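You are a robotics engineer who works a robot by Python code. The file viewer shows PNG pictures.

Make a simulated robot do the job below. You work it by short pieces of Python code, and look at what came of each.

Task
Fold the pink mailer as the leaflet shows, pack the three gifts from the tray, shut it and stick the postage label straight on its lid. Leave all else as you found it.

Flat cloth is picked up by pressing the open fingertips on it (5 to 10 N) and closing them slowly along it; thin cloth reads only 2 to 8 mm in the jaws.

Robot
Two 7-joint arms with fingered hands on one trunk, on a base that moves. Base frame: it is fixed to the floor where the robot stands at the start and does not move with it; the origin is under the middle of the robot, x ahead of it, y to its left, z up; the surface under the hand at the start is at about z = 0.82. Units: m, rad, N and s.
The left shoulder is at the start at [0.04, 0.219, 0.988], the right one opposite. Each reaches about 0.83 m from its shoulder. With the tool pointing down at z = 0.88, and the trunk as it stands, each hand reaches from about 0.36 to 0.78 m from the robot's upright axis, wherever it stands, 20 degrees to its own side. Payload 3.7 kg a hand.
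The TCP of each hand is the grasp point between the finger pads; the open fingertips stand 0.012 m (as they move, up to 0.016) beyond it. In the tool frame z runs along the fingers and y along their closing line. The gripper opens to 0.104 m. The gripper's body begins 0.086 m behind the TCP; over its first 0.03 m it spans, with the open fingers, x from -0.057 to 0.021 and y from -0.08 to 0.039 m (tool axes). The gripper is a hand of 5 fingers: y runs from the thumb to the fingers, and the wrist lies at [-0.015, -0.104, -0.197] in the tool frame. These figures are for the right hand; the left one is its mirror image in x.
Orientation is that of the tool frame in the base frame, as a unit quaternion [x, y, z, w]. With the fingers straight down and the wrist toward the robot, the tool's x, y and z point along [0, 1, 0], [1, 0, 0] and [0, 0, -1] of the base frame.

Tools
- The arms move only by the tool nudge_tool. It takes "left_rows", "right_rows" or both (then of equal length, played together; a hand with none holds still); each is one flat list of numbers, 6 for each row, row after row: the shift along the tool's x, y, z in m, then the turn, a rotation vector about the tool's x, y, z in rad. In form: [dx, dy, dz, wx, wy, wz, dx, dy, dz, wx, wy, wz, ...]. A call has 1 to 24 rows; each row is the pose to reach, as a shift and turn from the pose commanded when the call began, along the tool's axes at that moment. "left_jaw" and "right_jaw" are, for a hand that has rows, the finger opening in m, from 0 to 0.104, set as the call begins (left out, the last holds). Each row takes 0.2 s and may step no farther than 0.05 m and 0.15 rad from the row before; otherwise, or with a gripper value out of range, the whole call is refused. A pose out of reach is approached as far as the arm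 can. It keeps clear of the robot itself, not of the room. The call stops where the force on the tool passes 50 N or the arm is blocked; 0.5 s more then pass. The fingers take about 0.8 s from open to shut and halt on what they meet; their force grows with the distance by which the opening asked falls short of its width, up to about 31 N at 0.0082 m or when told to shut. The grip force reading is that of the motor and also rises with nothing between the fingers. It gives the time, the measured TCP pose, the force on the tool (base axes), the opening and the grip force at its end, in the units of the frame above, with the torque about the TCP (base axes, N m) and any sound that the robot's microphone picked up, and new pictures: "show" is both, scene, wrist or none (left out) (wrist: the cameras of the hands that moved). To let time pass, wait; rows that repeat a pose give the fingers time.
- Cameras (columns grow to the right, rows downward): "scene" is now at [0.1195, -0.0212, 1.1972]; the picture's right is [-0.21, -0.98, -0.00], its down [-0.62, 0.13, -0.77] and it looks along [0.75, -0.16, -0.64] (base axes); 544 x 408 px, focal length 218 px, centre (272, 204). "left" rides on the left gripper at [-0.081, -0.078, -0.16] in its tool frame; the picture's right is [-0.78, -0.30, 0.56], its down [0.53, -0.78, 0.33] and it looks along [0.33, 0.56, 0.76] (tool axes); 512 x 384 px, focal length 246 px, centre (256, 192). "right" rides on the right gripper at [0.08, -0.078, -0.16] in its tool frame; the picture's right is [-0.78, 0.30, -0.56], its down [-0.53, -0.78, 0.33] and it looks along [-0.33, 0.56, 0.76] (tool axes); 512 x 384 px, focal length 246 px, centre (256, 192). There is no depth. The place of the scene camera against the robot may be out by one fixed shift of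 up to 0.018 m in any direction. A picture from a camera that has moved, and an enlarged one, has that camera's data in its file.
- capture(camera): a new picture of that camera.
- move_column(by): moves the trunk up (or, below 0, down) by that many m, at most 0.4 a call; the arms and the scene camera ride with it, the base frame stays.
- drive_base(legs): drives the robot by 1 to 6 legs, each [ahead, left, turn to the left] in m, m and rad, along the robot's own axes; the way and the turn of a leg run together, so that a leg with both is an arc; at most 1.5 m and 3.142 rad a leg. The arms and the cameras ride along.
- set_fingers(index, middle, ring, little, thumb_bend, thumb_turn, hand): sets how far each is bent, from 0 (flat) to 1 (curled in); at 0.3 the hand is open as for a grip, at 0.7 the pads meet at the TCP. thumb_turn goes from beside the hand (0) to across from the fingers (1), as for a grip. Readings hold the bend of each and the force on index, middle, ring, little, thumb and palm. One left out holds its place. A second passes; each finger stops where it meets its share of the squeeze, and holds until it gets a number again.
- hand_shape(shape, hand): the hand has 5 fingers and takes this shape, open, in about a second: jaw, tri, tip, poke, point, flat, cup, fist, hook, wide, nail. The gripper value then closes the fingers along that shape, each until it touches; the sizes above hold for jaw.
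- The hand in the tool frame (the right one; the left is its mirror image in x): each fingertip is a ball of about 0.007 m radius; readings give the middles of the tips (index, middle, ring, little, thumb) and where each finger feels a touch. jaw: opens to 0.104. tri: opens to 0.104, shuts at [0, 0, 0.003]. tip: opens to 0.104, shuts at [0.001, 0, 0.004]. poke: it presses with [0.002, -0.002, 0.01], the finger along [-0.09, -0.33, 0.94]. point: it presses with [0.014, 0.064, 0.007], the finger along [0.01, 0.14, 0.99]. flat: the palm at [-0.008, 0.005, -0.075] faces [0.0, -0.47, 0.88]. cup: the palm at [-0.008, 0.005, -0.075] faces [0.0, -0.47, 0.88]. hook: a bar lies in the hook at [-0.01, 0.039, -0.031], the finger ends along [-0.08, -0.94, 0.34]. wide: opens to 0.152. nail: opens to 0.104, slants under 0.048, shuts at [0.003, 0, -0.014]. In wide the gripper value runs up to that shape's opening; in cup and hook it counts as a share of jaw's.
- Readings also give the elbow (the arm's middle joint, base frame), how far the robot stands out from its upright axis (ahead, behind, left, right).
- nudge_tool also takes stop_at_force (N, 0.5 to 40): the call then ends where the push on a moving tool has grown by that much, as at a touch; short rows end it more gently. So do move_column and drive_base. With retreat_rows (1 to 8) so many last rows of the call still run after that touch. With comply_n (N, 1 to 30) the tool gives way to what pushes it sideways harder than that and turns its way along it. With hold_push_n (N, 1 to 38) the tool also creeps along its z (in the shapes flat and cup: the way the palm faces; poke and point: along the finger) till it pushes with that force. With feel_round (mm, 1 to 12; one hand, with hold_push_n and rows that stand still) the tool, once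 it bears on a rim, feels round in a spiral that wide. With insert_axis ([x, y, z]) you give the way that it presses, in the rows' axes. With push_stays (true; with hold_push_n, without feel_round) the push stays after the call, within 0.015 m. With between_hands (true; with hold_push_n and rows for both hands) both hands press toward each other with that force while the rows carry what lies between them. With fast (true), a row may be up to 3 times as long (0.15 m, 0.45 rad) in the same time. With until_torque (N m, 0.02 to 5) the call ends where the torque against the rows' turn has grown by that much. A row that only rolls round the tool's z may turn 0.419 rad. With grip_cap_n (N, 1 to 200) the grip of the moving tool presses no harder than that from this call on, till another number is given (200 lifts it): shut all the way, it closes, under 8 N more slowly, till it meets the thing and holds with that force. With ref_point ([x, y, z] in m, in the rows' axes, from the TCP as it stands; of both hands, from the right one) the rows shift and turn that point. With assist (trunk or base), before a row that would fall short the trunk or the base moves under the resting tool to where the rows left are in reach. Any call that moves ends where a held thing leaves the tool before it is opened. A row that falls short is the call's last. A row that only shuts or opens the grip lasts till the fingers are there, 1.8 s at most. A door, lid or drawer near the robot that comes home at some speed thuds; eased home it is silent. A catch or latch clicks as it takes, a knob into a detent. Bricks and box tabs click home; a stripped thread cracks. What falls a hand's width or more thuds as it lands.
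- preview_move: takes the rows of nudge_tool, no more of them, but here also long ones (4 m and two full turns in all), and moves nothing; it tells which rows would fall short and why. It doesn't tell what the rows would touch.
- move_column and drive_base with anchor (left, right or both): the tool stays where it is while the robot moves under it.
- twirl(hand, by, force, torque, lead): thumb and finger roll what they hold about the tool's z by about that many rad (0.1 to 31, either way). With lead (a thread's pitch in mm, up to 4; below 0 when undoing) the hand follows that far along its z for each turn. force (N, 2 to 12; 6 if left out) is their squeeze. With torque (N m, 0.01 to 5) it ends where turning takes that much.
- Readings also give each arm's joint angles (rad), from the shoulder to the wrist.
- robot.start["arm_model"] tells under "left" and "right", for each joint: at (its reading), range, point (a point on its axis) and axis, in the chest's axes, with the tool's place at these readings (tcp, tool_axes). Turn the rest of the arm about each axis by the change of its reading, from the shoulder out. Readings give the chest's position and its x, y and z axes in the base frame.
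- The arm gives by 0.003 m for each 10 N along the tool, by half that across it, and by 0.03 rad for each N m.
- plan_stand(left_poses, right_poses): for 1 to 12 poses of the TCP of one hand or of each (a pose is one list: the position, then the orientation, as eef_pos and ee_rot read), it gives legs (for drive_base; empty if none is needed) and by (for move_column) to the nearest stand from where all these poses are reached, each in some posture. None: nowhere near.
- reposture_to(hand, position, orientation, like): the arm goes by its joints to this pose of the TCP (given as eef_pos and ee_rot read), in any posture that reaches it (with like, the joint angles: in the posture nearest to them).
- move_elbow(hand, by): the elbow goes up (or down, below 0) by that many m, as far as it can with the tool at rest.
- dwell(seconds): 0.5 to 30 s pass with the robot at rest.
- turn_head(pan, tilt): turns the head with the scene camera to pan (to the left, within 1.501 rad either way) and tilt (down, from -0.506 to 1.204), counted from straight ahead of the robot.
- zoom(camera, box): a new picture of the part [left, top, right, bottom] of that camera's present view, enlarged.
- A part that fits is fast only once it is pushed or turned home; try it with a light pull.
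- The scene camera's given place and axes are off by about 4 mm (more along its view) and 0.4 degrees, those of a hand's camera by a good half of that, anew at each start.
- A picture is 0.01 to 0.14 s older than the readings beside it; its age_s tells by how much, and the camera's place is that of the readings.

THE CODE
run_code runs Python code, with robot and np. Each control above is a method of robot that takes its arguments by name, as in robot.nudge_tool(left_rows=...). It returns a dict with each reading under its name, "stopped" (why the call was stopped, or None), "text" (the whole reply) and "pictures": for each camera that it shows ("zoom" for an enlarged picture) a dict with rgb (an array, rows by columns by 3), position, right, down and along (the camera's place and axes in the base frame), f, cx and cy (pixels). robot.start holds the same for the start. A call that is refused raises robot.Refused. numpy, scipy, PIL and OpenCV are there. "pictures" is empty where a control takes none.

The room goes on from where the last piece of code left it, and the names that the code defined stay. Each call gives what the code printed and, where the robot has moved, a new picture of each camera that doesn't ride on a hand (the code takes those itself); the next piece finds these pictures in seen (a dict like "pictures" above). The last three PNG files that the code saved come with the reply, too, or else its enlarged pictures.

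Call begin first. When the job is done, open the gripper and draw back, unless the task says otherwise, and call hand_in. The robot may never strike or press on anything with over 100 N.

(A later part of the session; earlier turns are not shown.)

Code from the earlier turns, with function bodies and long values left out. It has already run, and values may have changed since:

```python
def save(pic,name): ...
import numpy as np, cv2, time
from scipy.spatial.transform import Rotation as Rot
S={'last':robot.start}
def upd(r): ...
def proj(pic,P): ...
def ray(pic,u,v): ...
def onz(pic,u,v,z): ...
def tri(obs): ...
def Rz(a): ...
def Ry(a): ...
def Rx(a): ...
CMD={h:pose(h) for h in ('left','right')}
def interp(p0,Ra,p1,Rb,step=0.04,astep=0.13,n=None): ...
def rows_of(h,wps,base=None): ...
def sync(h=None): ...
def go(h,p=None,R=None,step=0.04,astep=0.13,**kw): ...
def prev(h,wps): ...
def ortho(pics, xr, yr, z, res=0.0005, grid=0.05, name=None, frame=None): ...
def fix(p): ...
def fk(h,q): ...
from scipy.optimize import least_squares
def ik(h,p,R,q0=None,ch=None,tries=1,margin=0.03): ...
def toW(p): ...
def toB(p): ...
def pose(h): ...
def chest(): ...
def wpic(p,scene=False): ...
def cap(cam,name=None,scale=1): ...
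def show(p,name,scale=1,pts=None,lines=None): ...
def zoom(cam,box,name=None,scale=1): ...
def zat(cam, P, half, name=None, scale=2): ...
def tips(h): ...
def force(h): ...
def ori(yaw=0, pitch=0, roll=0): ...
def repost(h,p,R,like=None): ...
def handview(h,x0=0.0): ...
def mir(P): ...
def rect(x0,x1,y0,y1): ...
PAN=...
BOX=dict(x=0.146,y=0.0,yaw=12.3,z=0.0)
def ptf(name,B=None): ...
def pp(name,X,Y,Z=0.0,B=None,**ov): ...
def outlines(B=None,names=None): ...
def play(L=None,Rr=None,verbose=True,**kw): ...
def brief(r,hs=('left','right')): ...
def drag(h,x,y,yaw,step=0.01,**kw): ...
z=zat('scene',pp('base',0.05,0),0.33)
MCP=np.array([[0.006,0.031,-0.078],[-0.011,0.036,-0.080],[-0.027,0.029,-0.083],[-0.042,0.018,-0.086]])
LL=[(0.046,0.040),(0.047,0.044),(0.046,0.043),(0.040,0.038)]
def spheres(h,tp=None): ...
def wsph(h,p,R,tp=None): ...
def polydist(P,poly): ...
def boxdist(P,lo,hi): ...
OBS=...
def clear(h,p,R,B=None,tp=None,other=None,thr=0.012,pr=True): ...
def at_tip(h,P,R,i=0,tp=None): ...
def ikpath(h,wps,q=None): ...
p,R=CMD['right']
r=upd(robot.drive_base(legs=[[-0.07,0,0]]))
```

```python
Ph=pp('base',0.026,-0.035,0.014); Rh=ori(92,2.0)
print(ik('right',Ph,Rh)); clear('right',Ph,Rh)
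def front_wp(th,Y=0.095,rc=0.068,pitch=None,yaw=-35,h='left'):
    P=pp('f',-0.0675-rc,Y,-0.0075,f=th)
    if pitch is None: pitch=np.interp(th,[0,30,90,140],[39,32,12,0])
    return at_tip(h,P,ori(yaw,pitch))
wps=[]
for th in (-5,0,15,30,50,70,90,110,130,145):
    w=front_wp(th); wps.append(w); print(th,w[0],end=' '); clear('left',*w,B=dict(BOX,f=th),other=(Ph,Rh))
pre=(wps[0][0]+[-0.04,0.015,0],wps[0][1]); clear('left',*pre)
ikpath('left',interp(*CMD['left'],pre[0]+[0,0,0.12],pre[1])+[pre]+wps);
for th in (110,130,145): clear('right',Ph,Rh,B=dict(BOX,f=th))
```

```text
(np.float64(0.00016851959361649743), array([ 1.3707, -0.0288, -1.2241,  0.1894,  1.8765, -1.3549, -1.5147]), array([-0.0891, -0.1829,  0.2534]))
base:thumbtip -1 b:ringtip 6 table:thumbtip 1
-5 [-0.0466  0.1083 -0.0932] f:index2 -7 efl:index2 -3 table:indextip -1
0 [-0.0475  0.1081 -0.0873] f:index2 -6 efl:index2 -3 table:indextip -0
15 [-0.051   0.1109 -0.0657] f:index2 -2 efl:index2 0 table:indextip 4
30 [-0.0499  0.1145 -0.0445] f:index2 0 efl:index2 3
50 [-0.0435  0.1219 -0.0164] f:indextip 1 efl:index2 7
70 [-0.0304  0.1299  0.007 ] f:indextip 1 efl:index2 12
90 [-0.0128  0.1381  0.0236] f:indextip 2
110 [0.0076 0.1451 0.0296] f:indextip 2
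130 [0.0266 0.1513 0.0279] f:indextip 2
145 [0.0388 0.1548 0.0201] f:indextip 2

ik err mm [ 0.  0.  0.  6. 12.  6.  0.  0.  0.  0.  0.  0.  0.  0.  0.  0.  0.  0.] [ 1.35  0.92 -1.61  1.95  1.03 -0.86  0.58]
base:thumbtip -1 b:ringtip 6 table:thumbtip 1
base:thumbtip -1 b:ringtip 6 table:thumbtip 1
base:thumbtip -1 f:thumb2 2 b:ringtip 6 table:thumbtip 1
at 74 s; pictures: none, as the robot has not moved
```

```python
def touch(h,dirv=(0,0,-1),dist=0.025,f=3,step=0.002,**kw):
    p,R=CMD[h]; return go(h,p+np.array(dirv)*dist,R,step=step,stop_at_force=f,**kw)
def shift(h,d,**kw):
    p,R=CMD[h]; return go(h,p+np.array(d),R,**kw)
def settle(h,n=2,**kw):
    return play([CMD[h]]*n if h=='left' else None,[CMD[h]]*n if h=='right' else None,**kw)
Ph=pp('base',0.026,-0.035,0.014); Rh=ori(82,1.6)
print(ik('right',Ph,Rh))
r=go('right',Ph+[0,0,0.015],Rh,right_jaw=0.104)
r=touch('right',f=4)
r=shift('right',[0,0,-0.003]); r=settle('right')
r=go('left',pre[0]+[-0.01,0.06,0.13],pre[1]); print(r['left_joint angles'],r['left_elbow'])
r=go('left',*pre)
z=zat('scene',pp('base',-0.05,0.05),0.25); show(z,'a.png',2,lines=outlines(),pts=tips('left'))
z=cap('left'); show(z,'b.png',2,lines=outlines(),pts=tips('left'))
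```

```text
(np.float64(4.358767700618318e-05), array([ 1.3022,  0.1708, -1.2493,  0.6332,  1.7992, -1.1776, -1.1353]), array([-0.0941, -0.246 ,  0.2321]))
t=74.9 stop=
 right p=[ 0.1789 -0.0271  0.0281] F=[0.2 0.3 0.2] open=0.1006 ff=[0.0, 0.0, 0.1, 0.1, 0.0, 0.0] idx=[0.1802 0.0314 0.0267]
 ! right err 0.0092 0.002
t=77.8 stop=stopped in row 12 (right hand): the force on the tool changed by as mu
 right p=[ 0.1792 -0.0278  0.0132] F=[ 0.5 -0.3  2. ] open=0.0958 ff=[0.1, 0.8, 0.1, 0.0, 1.3, 0.0] idx=[0.1806 0.0306 0.0117]
t=78.5 stop=
 right p=[ 0.179  -0.0276  0.0129] F=[ 1.  -1.   6.5] open=0.0991 ff=[0.0, 3.2, 0.0, 0.0, 3.3, 0.0] idx=[0.1804 0.0308 0.0116]
t=79.0 stop=
 right p=[ 0.1789 -0.0274  0.0127] F=[ 0.4 -0.2  6.1] open=0.1008 ff=[0.1, 2.4, 0.1, 0.0, 3.7, 0.0] idx=[0.1802 0.0311 0.0113]
t=81.8 stop=
 left p=[-0.0958  0.1834  0.0336] F=[ 0.4  0.1 -0.2] open=0.0500 ff=[0.0, 0.0, 0.0, 0.0, 0.1, 0.1] idx=[-0.0544  0.1395  0.1133]
[0.805, 1.47, -1.709, 2.424, -1.112, -0.562, 2.087] [-0.1115, 0.235, 1.0892]
t=83.2 stop=
 left p=[-0.0882  0.1242 -0.0945] F=[-0.5  0.8  0.1] open=0.0500 ff=[0.0, 0.0, 0.1, 0.1, 0.0, 0.1] idx=[-0.0469  0.0803 -0.0148]
at 84 s; pictures: scene, a.png, b.png
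```

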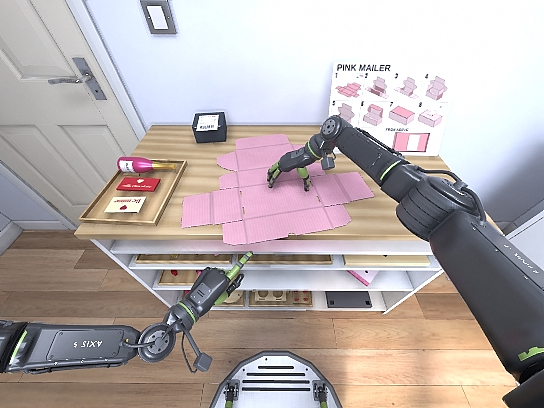

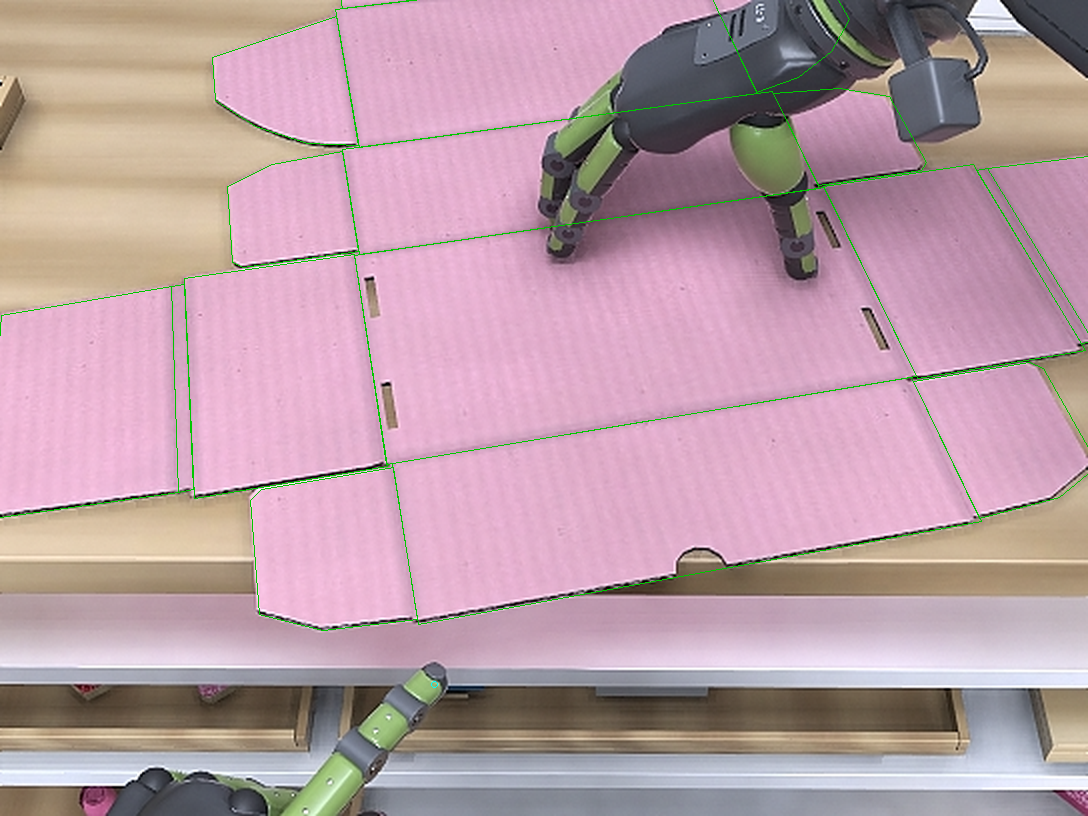

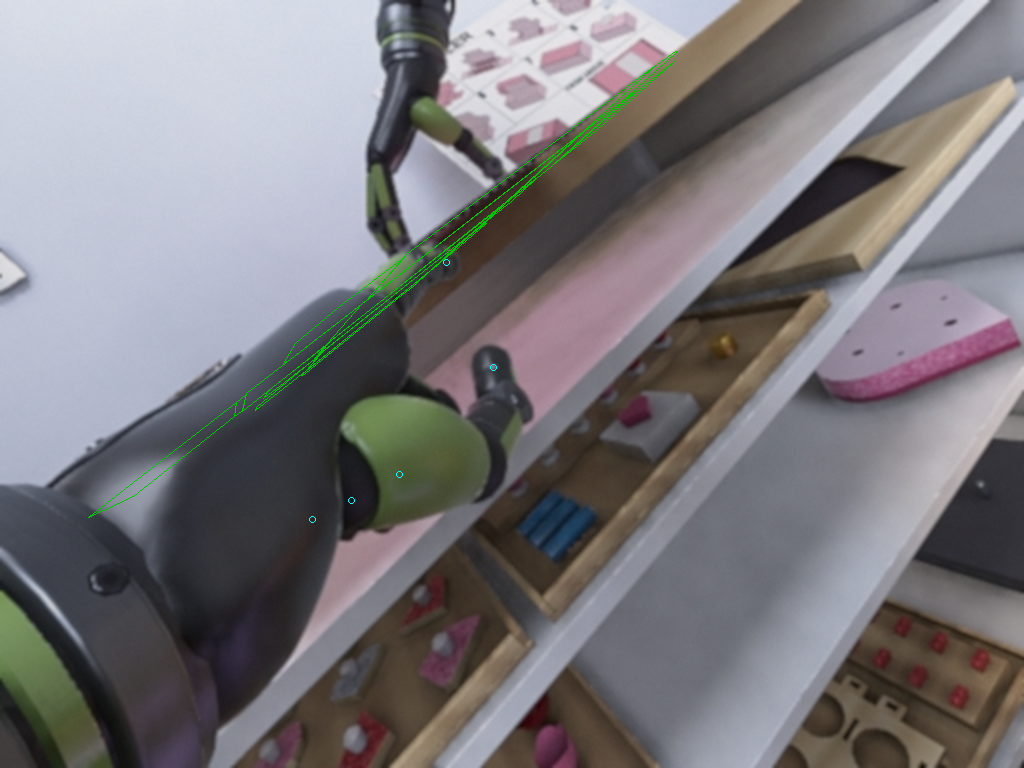

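```python
def front_wp(th,Y=None,rc=None,pitch=None,yaw=-35,h='left'):
    if rc is None: rc=np.interp(th,[0,15,40],[0.072,0.072,0.064])
    if Y is None: Y=np.interp(th,[0,20,90],[0.098,0.098,0.07])
    P=pp('f',-0.0675-rc,Y,-0.0075,f=th)
    if pitch is None: pitch=np.interp(th,[0,30,90,140],[39,32,12,0])
    return at_tip(h,P,ori(yaw,pitch))
w=front_wp(-7); r=go('left',*w,step=0.01,stop_at_force=4)
for a,b in ((-5,12),(12,28),(28,45)):
    r=play([front_wp(t) for t in np.linspace(a,b,6)[1:]]+[front_wp(b)]*2)
print(r['right_finger forces'])
BOX['f']=45
z=zat('scene',pp('base',-0.0,0.0),0.3); show(z,'a.png',2,lines=outlines(),pts=tips('left'))
z=cap('left'); show(z,'b.png',2,lines=outlines(),pts=tips('left'))
```

```text
t=88.6 stop=
 left p=[-0.0522  0.1101 -0.0966] F=[-0.5  0.1  0.6] open=0.0500 ff=[0.1, 0.0, 0.0, 0.0, 0.0, 0.0] idx=[-0.0108  0.0663 -0.0169]
t=90.4 stop=
 left p=[-0.057   0.1135 -0.0709] F=[ 0.1  0.4 -3. ] open=0.0499 ff=[2.3, 0.0, 0.1, 0.1, 0.0, 0.1] idx=[-0.0118  0.0668  0.004 ]
t=92.3 stop=
 left p=[-0.0532  0.1144 -0.0489] F=[-0.8 -0.7 -3.3] open=0.0541 ff=[4.3, 0.0, 0.0, 0.0, 0.1, 0.0] idx=[-0.0017  0.066   0.0295]
t=94.2 stop=
 left p=[-0.0467  0.1144 -0.0353] F=[-0.5  0.4 -3.2] open=0.0448 ff=[2.5, 0.1, 0.0, 0.1, 0.1, 0.0] idx=[0.0007 0.0562 0.0216]
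[0.0, 1.9, 0.0, 0.0, 7.1, 0.0]
at 95 s; pictures: scene, a.png, b.png
```

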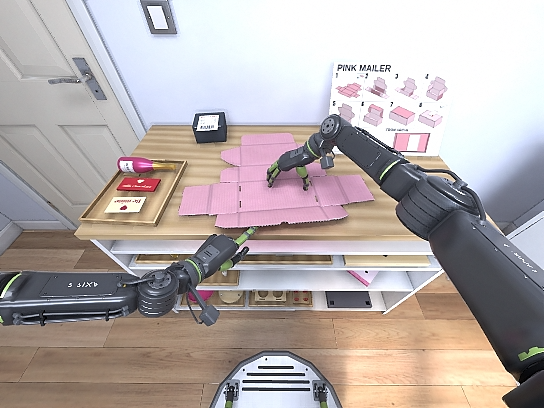

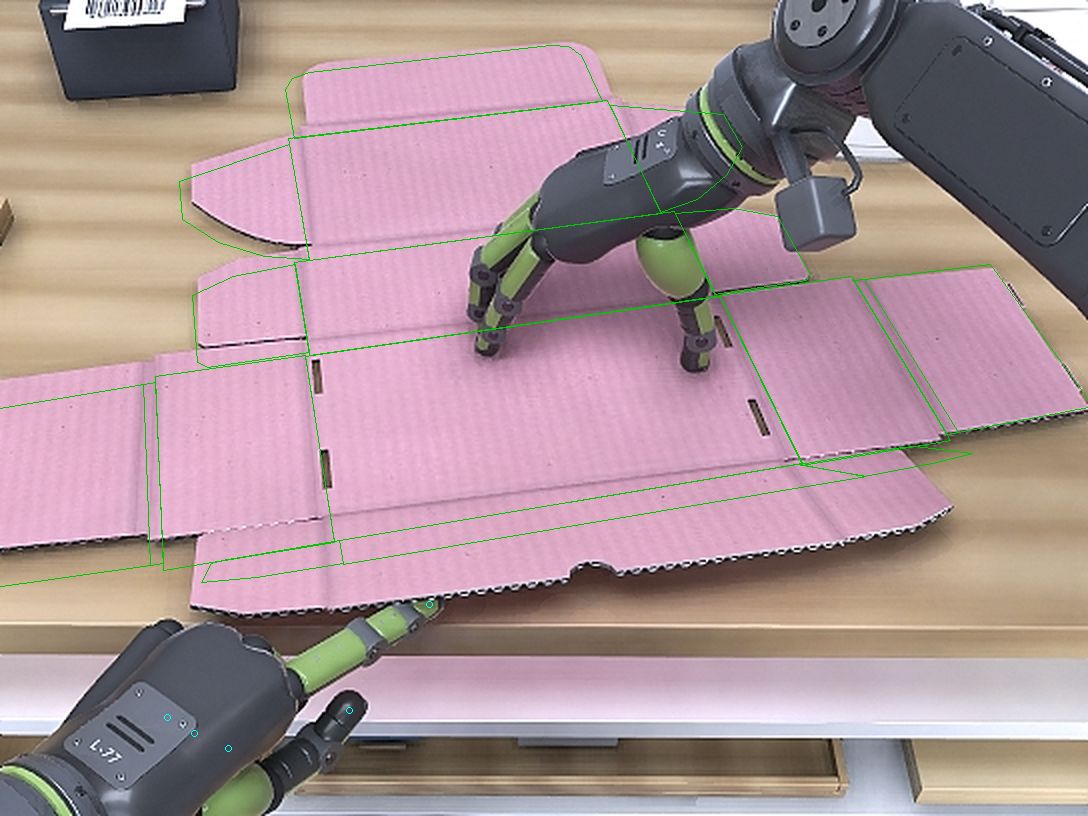

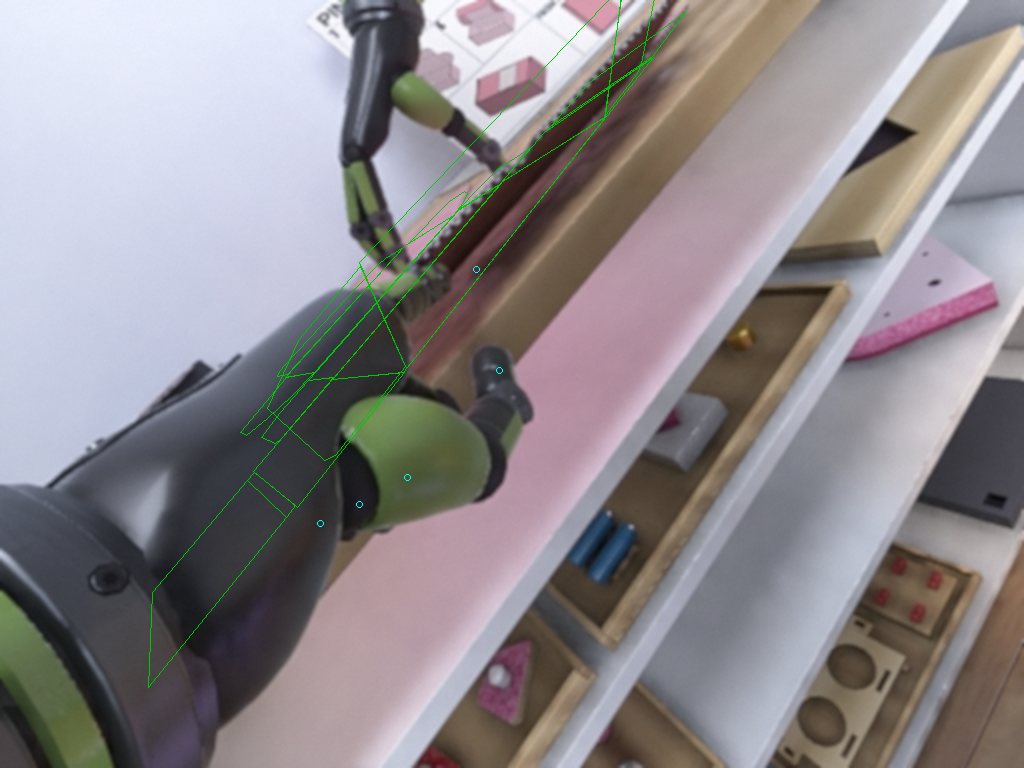

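```python
r=upd(robot.dwell(seconds=1)); print(r['left_bend'],r['left_fingertips'][0],r['left_finger forces'],force('left')); brief(r)
r=shift('right',[0,0,-0.004]); r=settle('right',3); print(r['right_bend'],tips('right'))
r=upd(robot.dwell(seconds=1)); print(r['left_bend'],r['left_fingertips'][0],r['left_finger forces'],force('left')); brief(r)
z=zat('scene',pp('base',-0.0,0.0),0.33); show(z,'a.png',2,pts=tips('left'))
z2=cap('right'); show(z2,'b.png',2,pts=tips('left'))
```

```text
[0.06, 1.0, 1.0, 1.0, 1.0, 0.88] [-0.0076, 0.0901, -0.018] [2.1, 0.0, 0.0, 0.0, 0.0, 0.0] [-0.2844 -1.1701 -1.8   ]
t=98.3 stop=
 left p=[-0.0469  0.1142 -0.0352] F=[-0.3 -1.2 -1.8] open=0.0455 ff=[2.1, 0.0, 0.0, 0.0, 0.0, 0.0] idx=[0.0082 0.0663 0.0212]
 right p=[ 0.1792 -0.0277  0.0129] F=[1.7 2.5 7.5] open=0.0888 ff=[0.0, 1.0, 0.0, 0.0, 6.4, 0.0] idx=[0.1805 0.0307 0.0113]
t=99.1 stop=
 right p=[ 0.1796 -0.0282  0.0118] F=[ 1.1  2.3 12.2] open=0.0893 ff=[0.0, 1.9, 0.1, 0.0, 10.7, 0.0] idx=[0.1809 0.0302 0.0102]
t=100.0 stop=
 right p=[ 0.1796 -0.0282  0.0119] F=[-1.3 -0.5 13.3] open=0.0895 ff=[0.0, 6.3, 0.1, 0.0, 6.5, 0.0] idx=[0.1809 0.0302 0.0103]
[0.31, 0.3, 0.3, 0.31, 0.38, 0.97] [[ 0.1809  0.0302  0.0103]
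 [ 0.1977  0.029   0.0098]
 [ 0.2146  0.0274  0.013 ]
 [ 0.2297  0.0222  0.0332]
 [ 0.1713 -0.0834  0.0088]]
[0.0, 1.0, 1.0, 1.0, 1.0, 0.88] [-0.0124, 0.0959, -0.0253] [0.0, 0.1, 0.1, 0.0, 0.1, 0.0] [-0.4261 -0.1357 -0.5   ]
t=101.1 stop=
 left p=[-0.0453  0.1141 -0.0336] F=[-0.4 -0.1 -0.5] open=0.0503 ff=[0.0, 0.1, 0.1, 0.0, 0.1, 0.0] idx=[0.0086 0.0615 0.0322]
 right p=[ 0.1795 -0.0282  0.012 ] F=[-0.6 -0.4 13. ] open=0.0899 ff=[0.0, 4.8, 0.0, 0.0, 8.5, 0.1] idx=[0.1807 0.0303 0.0105]
at 102 s; pictures: scene, a.png, b.png
```

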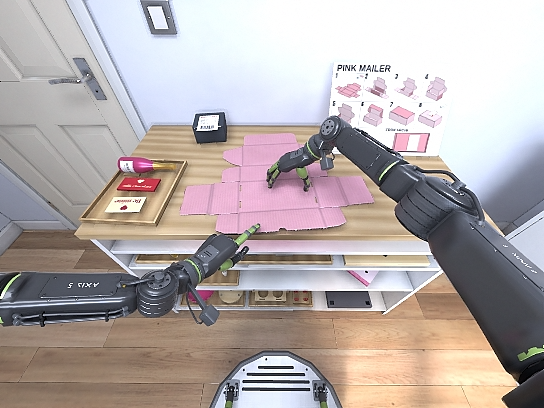

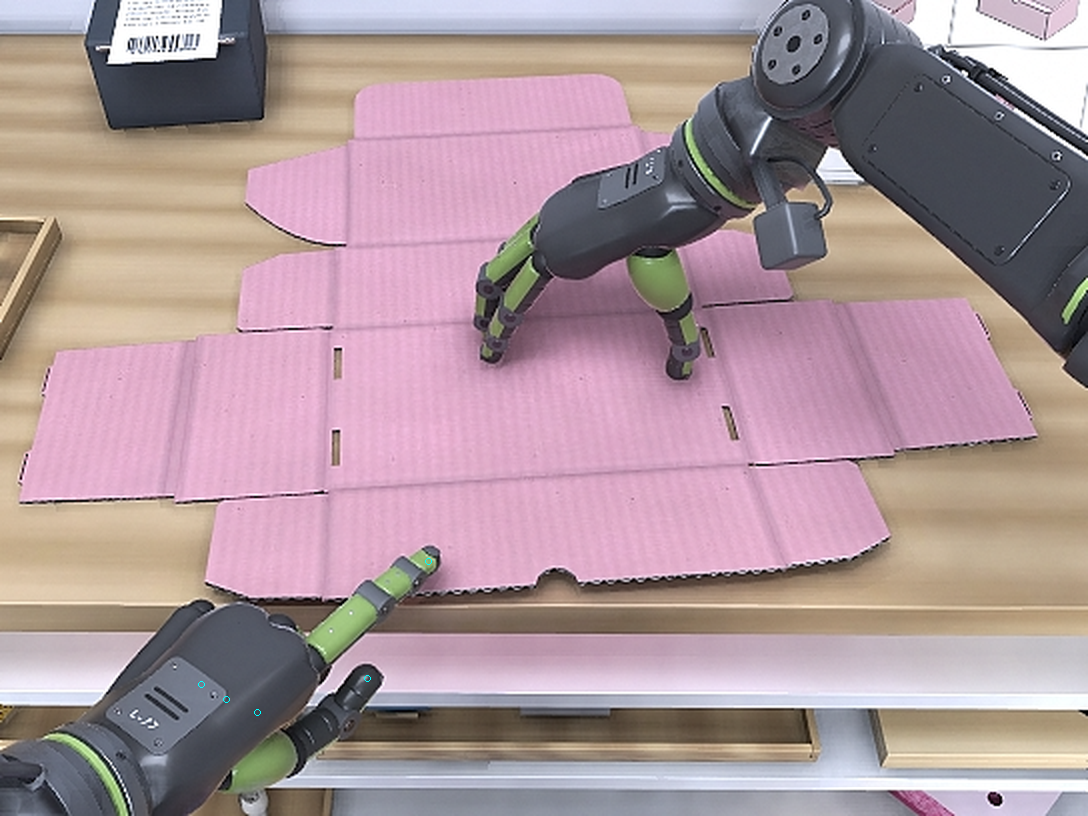

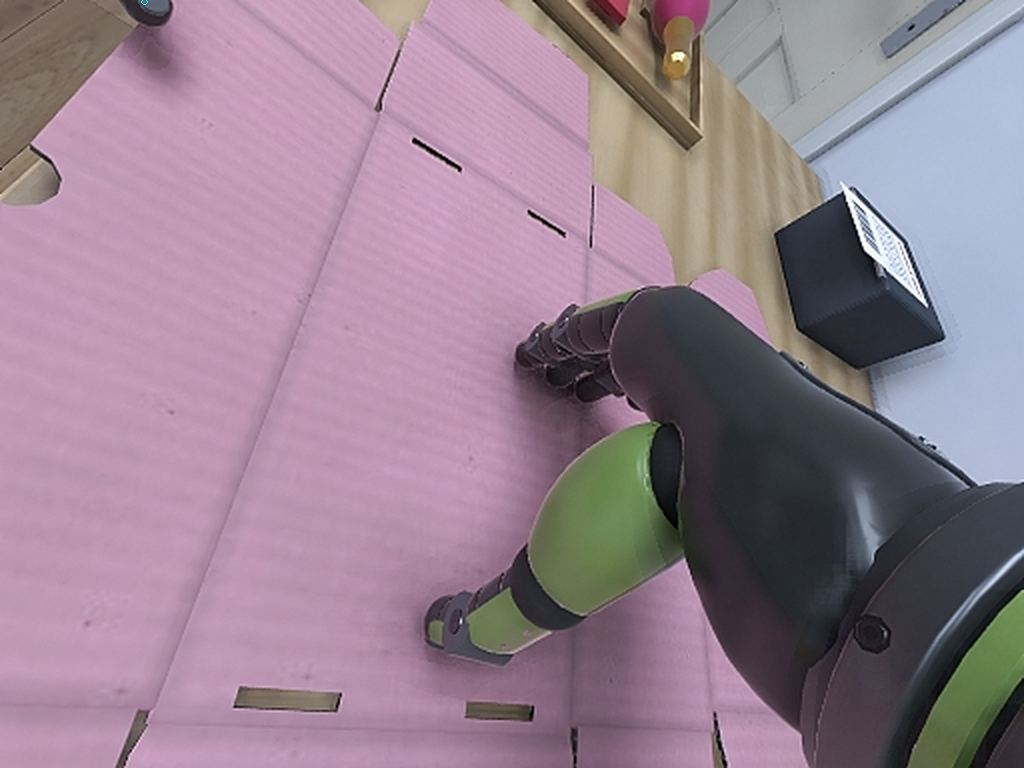

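```python
ZT=0.003
def fit(obs,vs,apply=True):
    # obs: (pic,scale,panel,X,Y,u,v)
    def res(x):
        B=dict(BOX,**dict(zip(vs,x)))
        return np.concatenate([(proj(o[0],pp(o[2],o[3],o[4],0,B=B))[0]*o[1]-np.array(o[5:7]))/o[1]/o[0]['f']*np.linalg.norm(pp(o[2],o[3],o[4],0,B=B)-o[0]['position']) for o in obs])
    s=least_squares(res,[BOX.get(v,0) for v in vs],x_scale=[0.001 if v in 'xyz' else 1 for v in vs])
    print({v:round(float(x),4) for v,x in zip(vs,s.x)},'res mm',(np.linalg.norm(s.fun.reshape(-1,2),axis=1)*1000).round(1))
    if apply: BOX.update({v:float(x) for v,x in zip(vs,s.x)})
BOX['z']=0.002; BOX['f']=10
fit([(z,2,'base',-0.0675,0.1245,329,491),(z,2,'base',-0.0675,-0.1245,749,464),(z,2,'sil',0.0615,0.297,57,351),(z,2,'sil',-0.0615,0.297,20,500),(z,2,'sir',0.0615,-0.297,967,298),(z,2,'sir',-0.0615,-0.297,1036,435),(z,2,'efl',-0.133,0.185,205,580),(z,2,'efr',-0.133,-0.185,889,537),(z,2,'f',-0.151,-0.122,788,567)],['x','y','yaw','f'])
show(z,'a.png',2,lines=outlines()); show(z2,'b.png',2,lines=outlines())
z3=cap('left'); show(z3,'c.png',2,lines=outlines())
```

```text
{'x': 0.1592, 'y': 0.0085, 'yaw': 5.1129, 'f': 6.7392} res mm [3.7 3.9 3.  2.7 0.7 2.1 1.8 3.4 1.1]
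at 104 s; pictures: a.png, b.png, c.png
```

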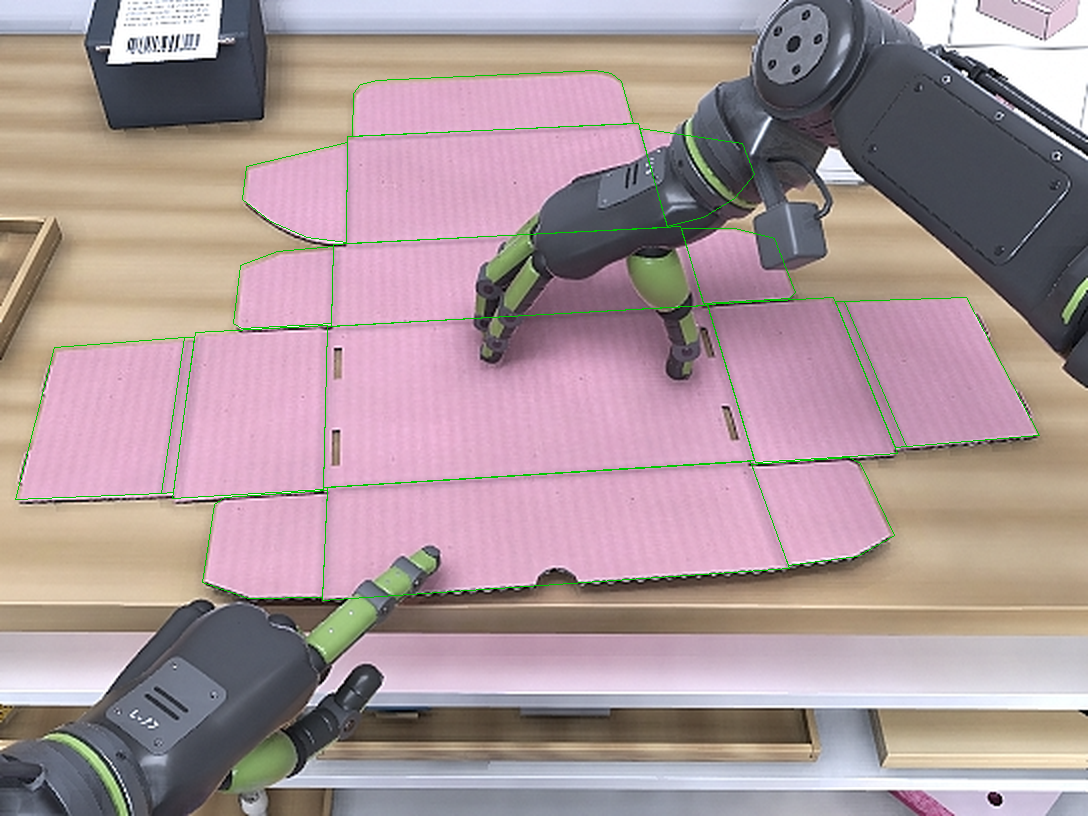

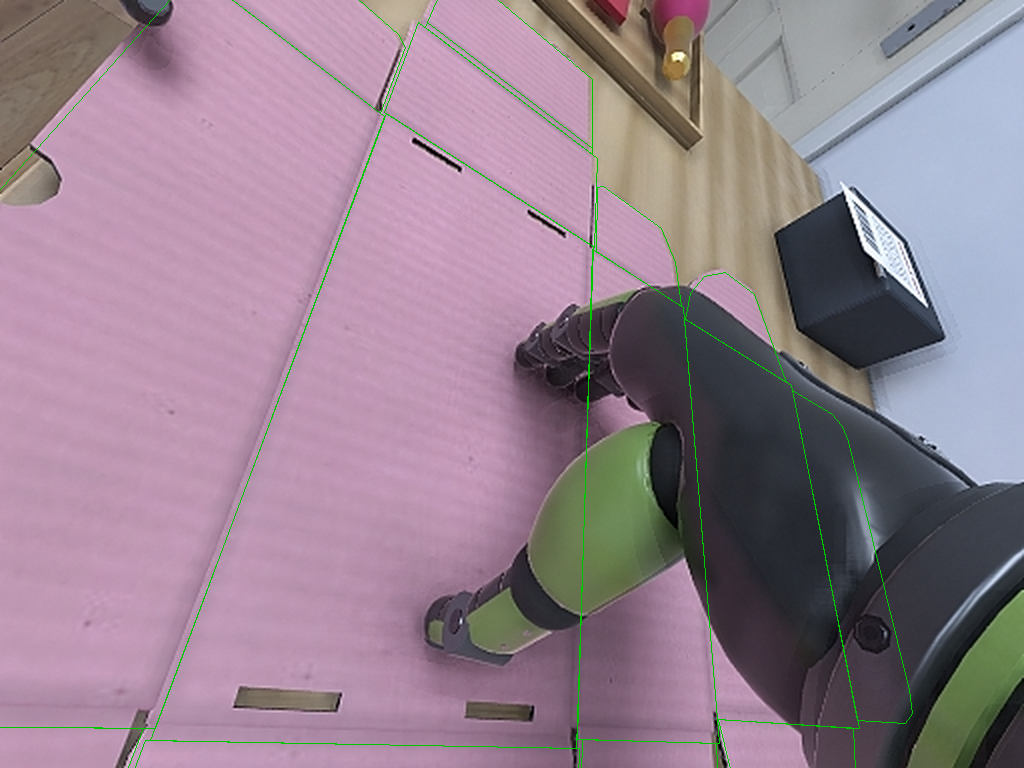

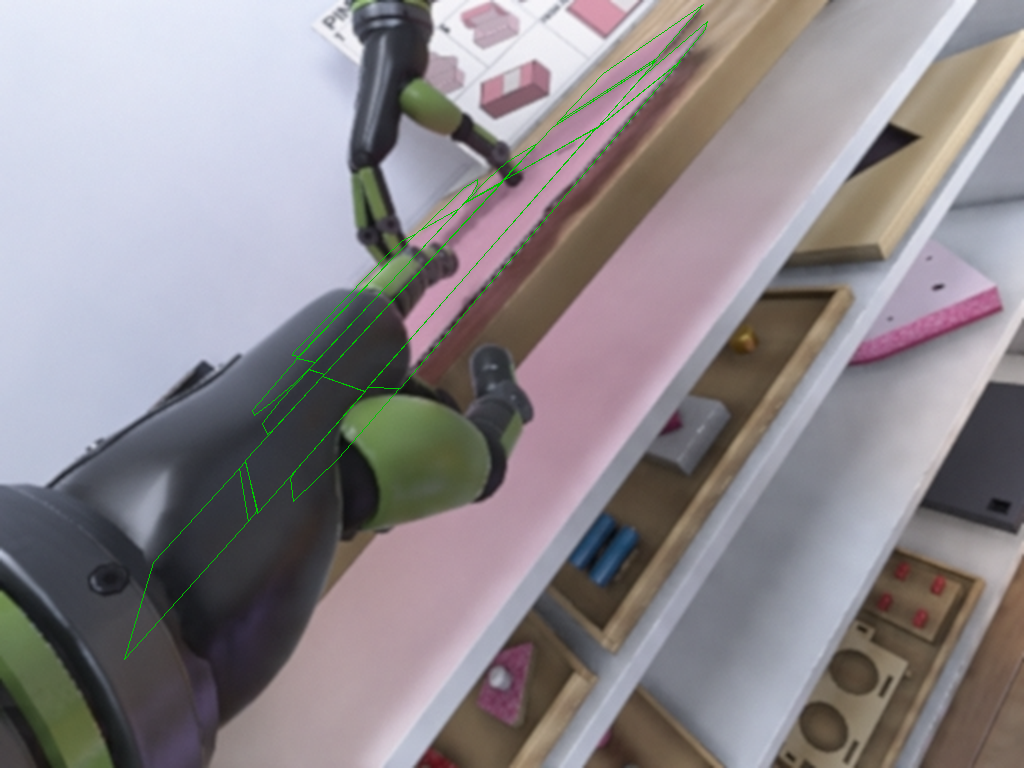

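```python
BOX.update(x=0.158,y=0.008,z=0.001)
r=shift('left',[-0.05,0.035,0.01])
upd(robot.hand_shape(shape='flat',hand='left')); r=upd(robot.dwell(seconds=0.7)); print(r['left_fingertips'],r['left_bend'])
TPS={'flatL':np.array(r['left_fingertips'])}
r=shift('right',[0,0,0.02])
Ph=pp('base',0.018,-0.012,0.012); Rh=ori(82,1.6,0)@Rot.from_rotvec([0,0.03,0]).as_matrix()
print((Rh@np.array(r['right_fingertips']).T)[2])
r=go('right',Ph+[0,0,0.015],Rh,right_jaw=0.104)
r=touch('right',f=4)
r=shift('right',[0,0,-0.007],step=0.003); r=settle('right',3); print(tips('right'))
```

```text
t=107.3 stop=
 left p=[-0.0958  0.1482 -0.025 ] F=[ 0.  -0.6  0.2] open=0.0503 ff=[0.1, 0.1, 0.1, 0.1, 0.1, 0.0] idx=[-0.042   0.0957  0.0408]
[[-0.0124, 0.0959, -0.0253], [0.0111, 0.1058, -0.0201], [0.0334, 0.0969, -0.0242], [0.0555, 0.0758, -0.0359], [-0.0414, 0.0563, -0.0477]] [0.0, 0.0, 0.0, 0.0, 0.7, 0.0]
t=110.0 stop=
 right p=[ 0.1779 -0.0291  0.0263] F=[ 0.5  0.3 -0.9] open=0.0942 ff=[0.0, 0.1, 0.0, 0.0, 0.0, 0.1] idx=[0.1794 0.0293 0.0248]
[-0.0013 -0.0026  0.0003  0.0199 -0.0027]
t=110.8 stop=
 right p=[ 0.1762 -0.0043  0.0277] F=[-0.1 -0.4 -0.8] open=0.0951 ff=[0.0, 0.0, 0.0, 0.0, 0.1, 0.0] idx=[0.1775 0.0542 0.0261]
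 ! right err 0.0105 0.004
t=113.5 stop=stopped in row 11 (right hand): the force on the tool changed by as mu
 right p=[ 0.1777 -0.0036  0.0134] F=[-0.5 -0.8  1.7] open=0.0958 ff=[0.1, 1.7, 0.0, 0.1, 0.4, 0.1] idx=[0.179  0.0548 0.0122]
t=114.5 stop=
 right p=[ 0.1776 -0.0038  0.0121] F=[-1.7 -2.4 10.5] open=0.0925 ff=[0.0, 6.6, 0.0, 0.0, 4.7, 0.0] idx=[0.1788 0.0547 0.0109]
t=115.3 stop=
 right p=[ 0.1776 -0.004   0.0121] F=[-1.5 -2.5 11.6] open=0.0926 ff=[0.1, 6.2, 0.0, 0.1, 5.0, 0.0] idx=[0.1789 0.0544 0.0109]
[[ 0.1789  0.0544  0.0109]
 [ 0.1967  0.0543  0.0103]
 [ 0.2126  0.0516  0.0127]
 [ 0.2282  0.0462  0.0325]
 [ 0.1692 -0.062   0.0096]]
at 115 s; pictures: scene
```

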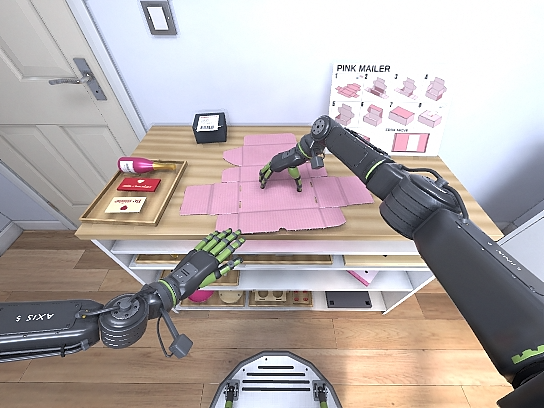

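```python
r=shift('right',[0,0,-0.005],step=0.003); r=settle('right',2)
YW=-14
def fw(th,rc=0.052,Y=0.05,pitch=None):
    if pitch is None: pitch=np.interp(th,[20,60,130],[25,12,8])
    return at_tip('left',pp('f',-0.0675-rc,Y,-0.009,f=th),ori(YW,pitch),1)
Y0=pp('f',-0.15,0.05)[1]
ent=[at_tip('left',[x,Y0,zz],ori(YW,25),1) for x,zz in ((-0.03,0.0),(-0.012,0.0),(-0.008,0.004),(-0.004,0.008),(0.002,0.0095),(0.01,0.010),(0.02,0.010),(0.03,0.0105))]
for w in ent: clear('left',*w,thr=0.004)
ths=[22,30,45,60,75,90,105,120,130]
for t in ths: print(t,(fw(t)[0]+fw(t)[1]@TPS['flatL'][1]),end=' '); clear('left',*fw(t),B=dict(BOX,f=t),thr=0.006)
clear('right',*pose('right'),B=dict(BOX,f=130))
ikpath('left',interp(*CMD['left'],*ent[0])+ent+[fw(t) for t in ths]);
```

```text
t=118.0 stop=
 right p=[ 0.1773 -0.0025  0.0116] F=[-3.6 -2.9 20.7] open=0.0930 ff=[0.0, 10.9, 0.0, 0.1, 8.7, 0.0] idx=[0.1786 0.0559 0.0108]
t=118.8 stop=
 right p=[ 0.1775 -0.0023  0.0116] F=[-1.9 -3.3 20.5] open=0.0933 ff=[0.0, 10.9, 0.0, 0.1, 9.1, 0.1] idx=[0.1791 0.0561 0.0109]


table:middletip 2
f:middletip 1 table:middletip 1
f:middletip -4 table:middletip 2
f:middletip -6 table:ringtip 2
f:ring2 -8 table:ringtip 2
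f:littletip -8 table:ringtip 2
22 [0.0349 0.0472 0.0121] f:middletip 3 table:middletip 4
30 [0.037  0.0474 0.0192] f:middletip 3
45 [0.0434 0.0479 0.0314] f:middletip 3
60 [0.0527 0.0488 0.0415] f:middletip 3
75 [0.0642 0.0498 0.0489] f:middletip 3
90 [0.0773 0.051  0.053 ] f:middletip 3
105 [0.0911 0.0522 0.0536] f:middletip 3
120 [0.1044 0.0534 0.0505] f:middletip 3
130 [0.1127 0.0541 0.0466] f:middletip 3
base:thumbtip -4 f:thumb1 3 b:ringtip 5 table:thumbtip -1
ik err mm [0. 0. 0. 0. 0. 0. 0. 0. 0. 0. 0. 0. 0. 0. 0. 0. 0. 0. 0. 0.] [ 1.14  0.65 -1.53  2.12  0.42 -1.31  1.32]
at 119 s; pictures: scene
```

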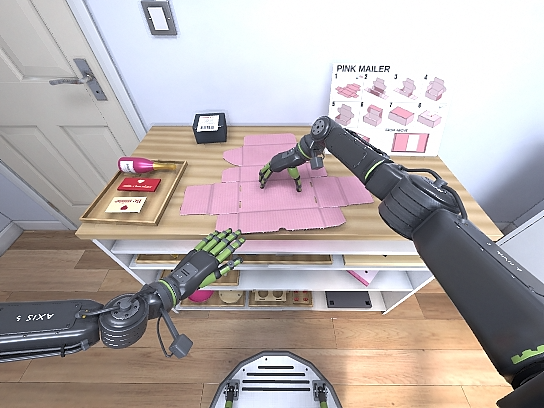

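```python
BOX['z']=0.0015
r=go('left',ent[0][0]+[-0.01,0,0],ent[0][1])
r=play(ent[:4]+[ent[3]],stop_at_force=6); print(tips('left'))
r=play(ent[4:]+[ent[-1]],stop_at_force=8); print(tips('left'))
z=zat('scene',pp('base',-0.0,0.0),0.3); show(z,'a.png',2,lines=outlines(),pts=tips('left'))
z2=cap('left'); show(z2,'b.png',2,pts=tips('left'))
```

```text
t=122.0 stop=
 left p=[-0.1288  0.0553 -0.0659] F=[ 0.8  0.5 -0.2] open=0.0959 ff=[0.0, 0.0, 0.0, 0.1, 0.0, 0.0] idx=[-0.0573  0.0252 -0.0028]
t=124.7 stop=
 left p=[-0.0917  0.0552 -0.0566] F=[-0.4  0.3  1. ] open=0.0959 ff=[0.0, 0.0, 0.1, 0.0, 0.0, 0.0] idx=[-0.0204  0.0249  0.0066]
[[-0.0204  0.0249  0.0066]
 [-0.0039  0.045   0.006 ]
 [-0.008   0.069   0.0059]
 [-0.0261  0.0963  0.0076]
 [-0.0711  0.0099  0.0093]]
t=126.6 stop=
 left p=[-0.0586  0.0556 -0.0545] F=[-1.5 -0.5 -1.9] open=0.0959 ff=[0.1, 0.7, 1.0, 0.0, 0.0, 0.1] idx=[0.0127 0.0253 0.0087]
[[ 0.0127  0.0253  0.0087]
 [ 0.0301  0.0444  0.0069]
 [ 0.025   0.0694  0.008 ]
 [ 0.007   0.0967  0.0097]
 [-0.038   0.0103  0.0114]]
at 127 s; pictures: scene, a.png, b.png
```

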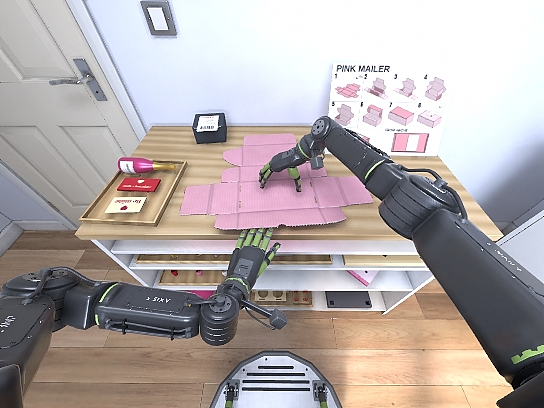

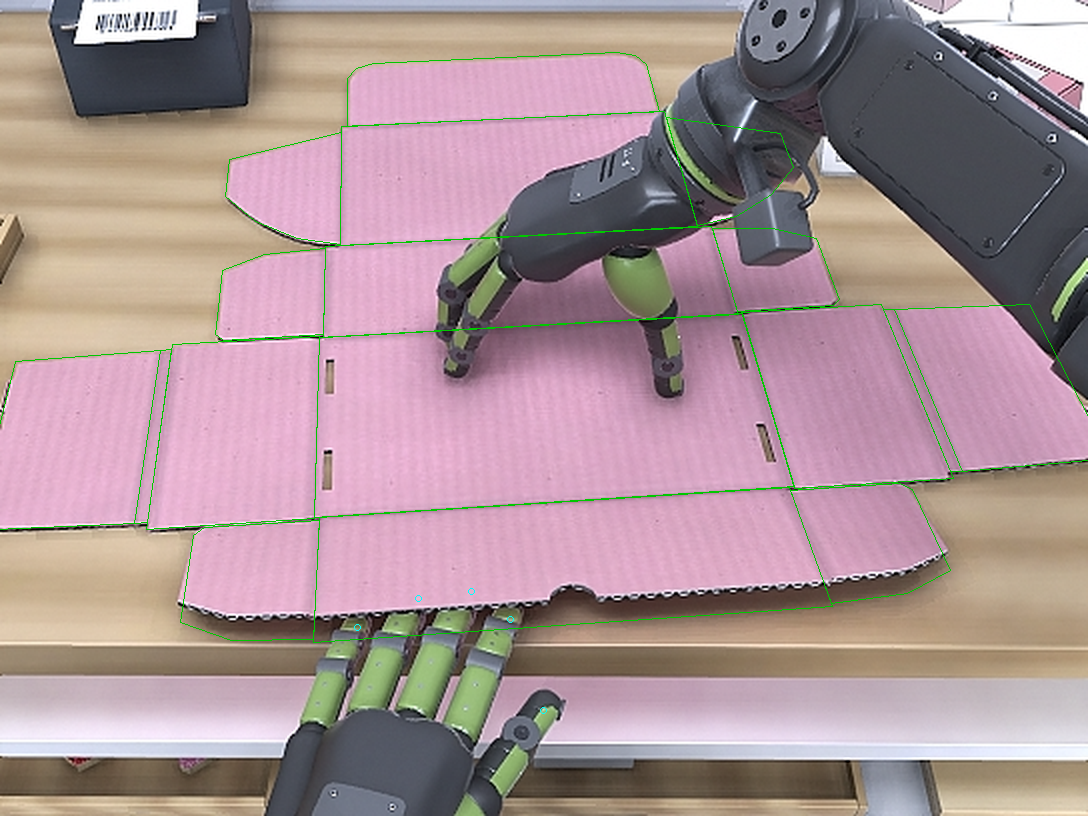

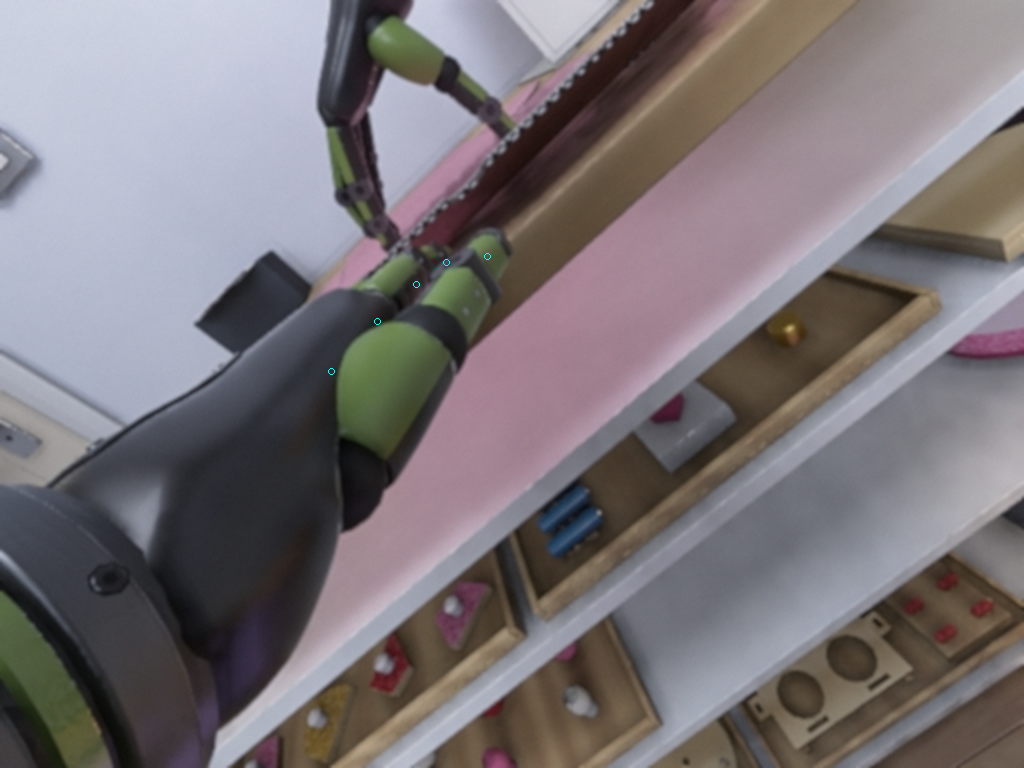

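```python
def rc_(t): return np.interp(t,[20,50,90],[0.042,0.046,0.054])
r=go('left',*fw(22,0.043),step=0.008)
for a,b in ((22,38),(38,55),(55,72)):
    r=play([fw(t,rc_(t)) for t in np.linspace(a,b,6)[1:]]+[fw(b,rc_(b))]*3); print(r['left_bend'],tips('left')[1],r['right_finger forces'])
BOX['f']=72
z=zat('scene',pp('base',-0.0,0.0),0.3); show(z,'a.png',2,lines=outlines(),pts=tips('left'))
z2=cap('right'); show(z2,'b.png',2,lines=outlines(),pts=tips('left'))
```

```text
t=130.3 stop=
 left p=[-0.0458  0.0586 -0.0534] F=[-2.  -0.7 -2.2] open=0.0959 ff=[0.1, 3.3, 0.0, 0.0, 0.0, 0.1] idx=[0.0259 0.0282 0.0093]
t=132.4 stop=
 left p=[-0.0443  0.0605 -0.0344] F=[-2.6  2.  -6. ] open=0.0959 ff=[0.1, 3.9, 2.1, 0.1, 0.0, 0.0] idx=[0.0334 0.0288 0.02  ]
[0.0, 0.01, 0.01, 0.0, 0.7, 0.0] [0.0491 0.0498 0.0176] [0.0, 8.3, 0.0, 0.0, 13.6, 0.0]
t=134.6 stop=
 left p=[-0.0465  0.0612 -0.0145] F=[-3.9  1.9 -6.7] open=0.0959 ff=[0.0, 3.7, 3.3, 0.1, 0.0, 0.0] idx=[0.0363 0.0285 0.0309]
[0.0, 0.0, 0.0, 0.0, 0.7, 0.0] [0.0535 0.0474 0.0267] [0.1, 8.3, 0.0, 0.0, 14.1, 0.0]
t=136.8 stop=
 left p=[-0.0412  0.0638  0.0046] F=[-5.  -0.7 -2.7] open=0.0959 ff=[0.0, 5.0, 0.4, 0.0, 0.0, 0.0] idx=[0.0425 0.0298 0.0474]
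[0.0, 0.0, 0.0, 0.0, 0.7, 0.0] [0.0595 0.0482 0.0458] [0.0, 8.0, 0.1, 0.1, 11.8, 0.0]
at 138 s; pictures: scene, a.png, b.png
```

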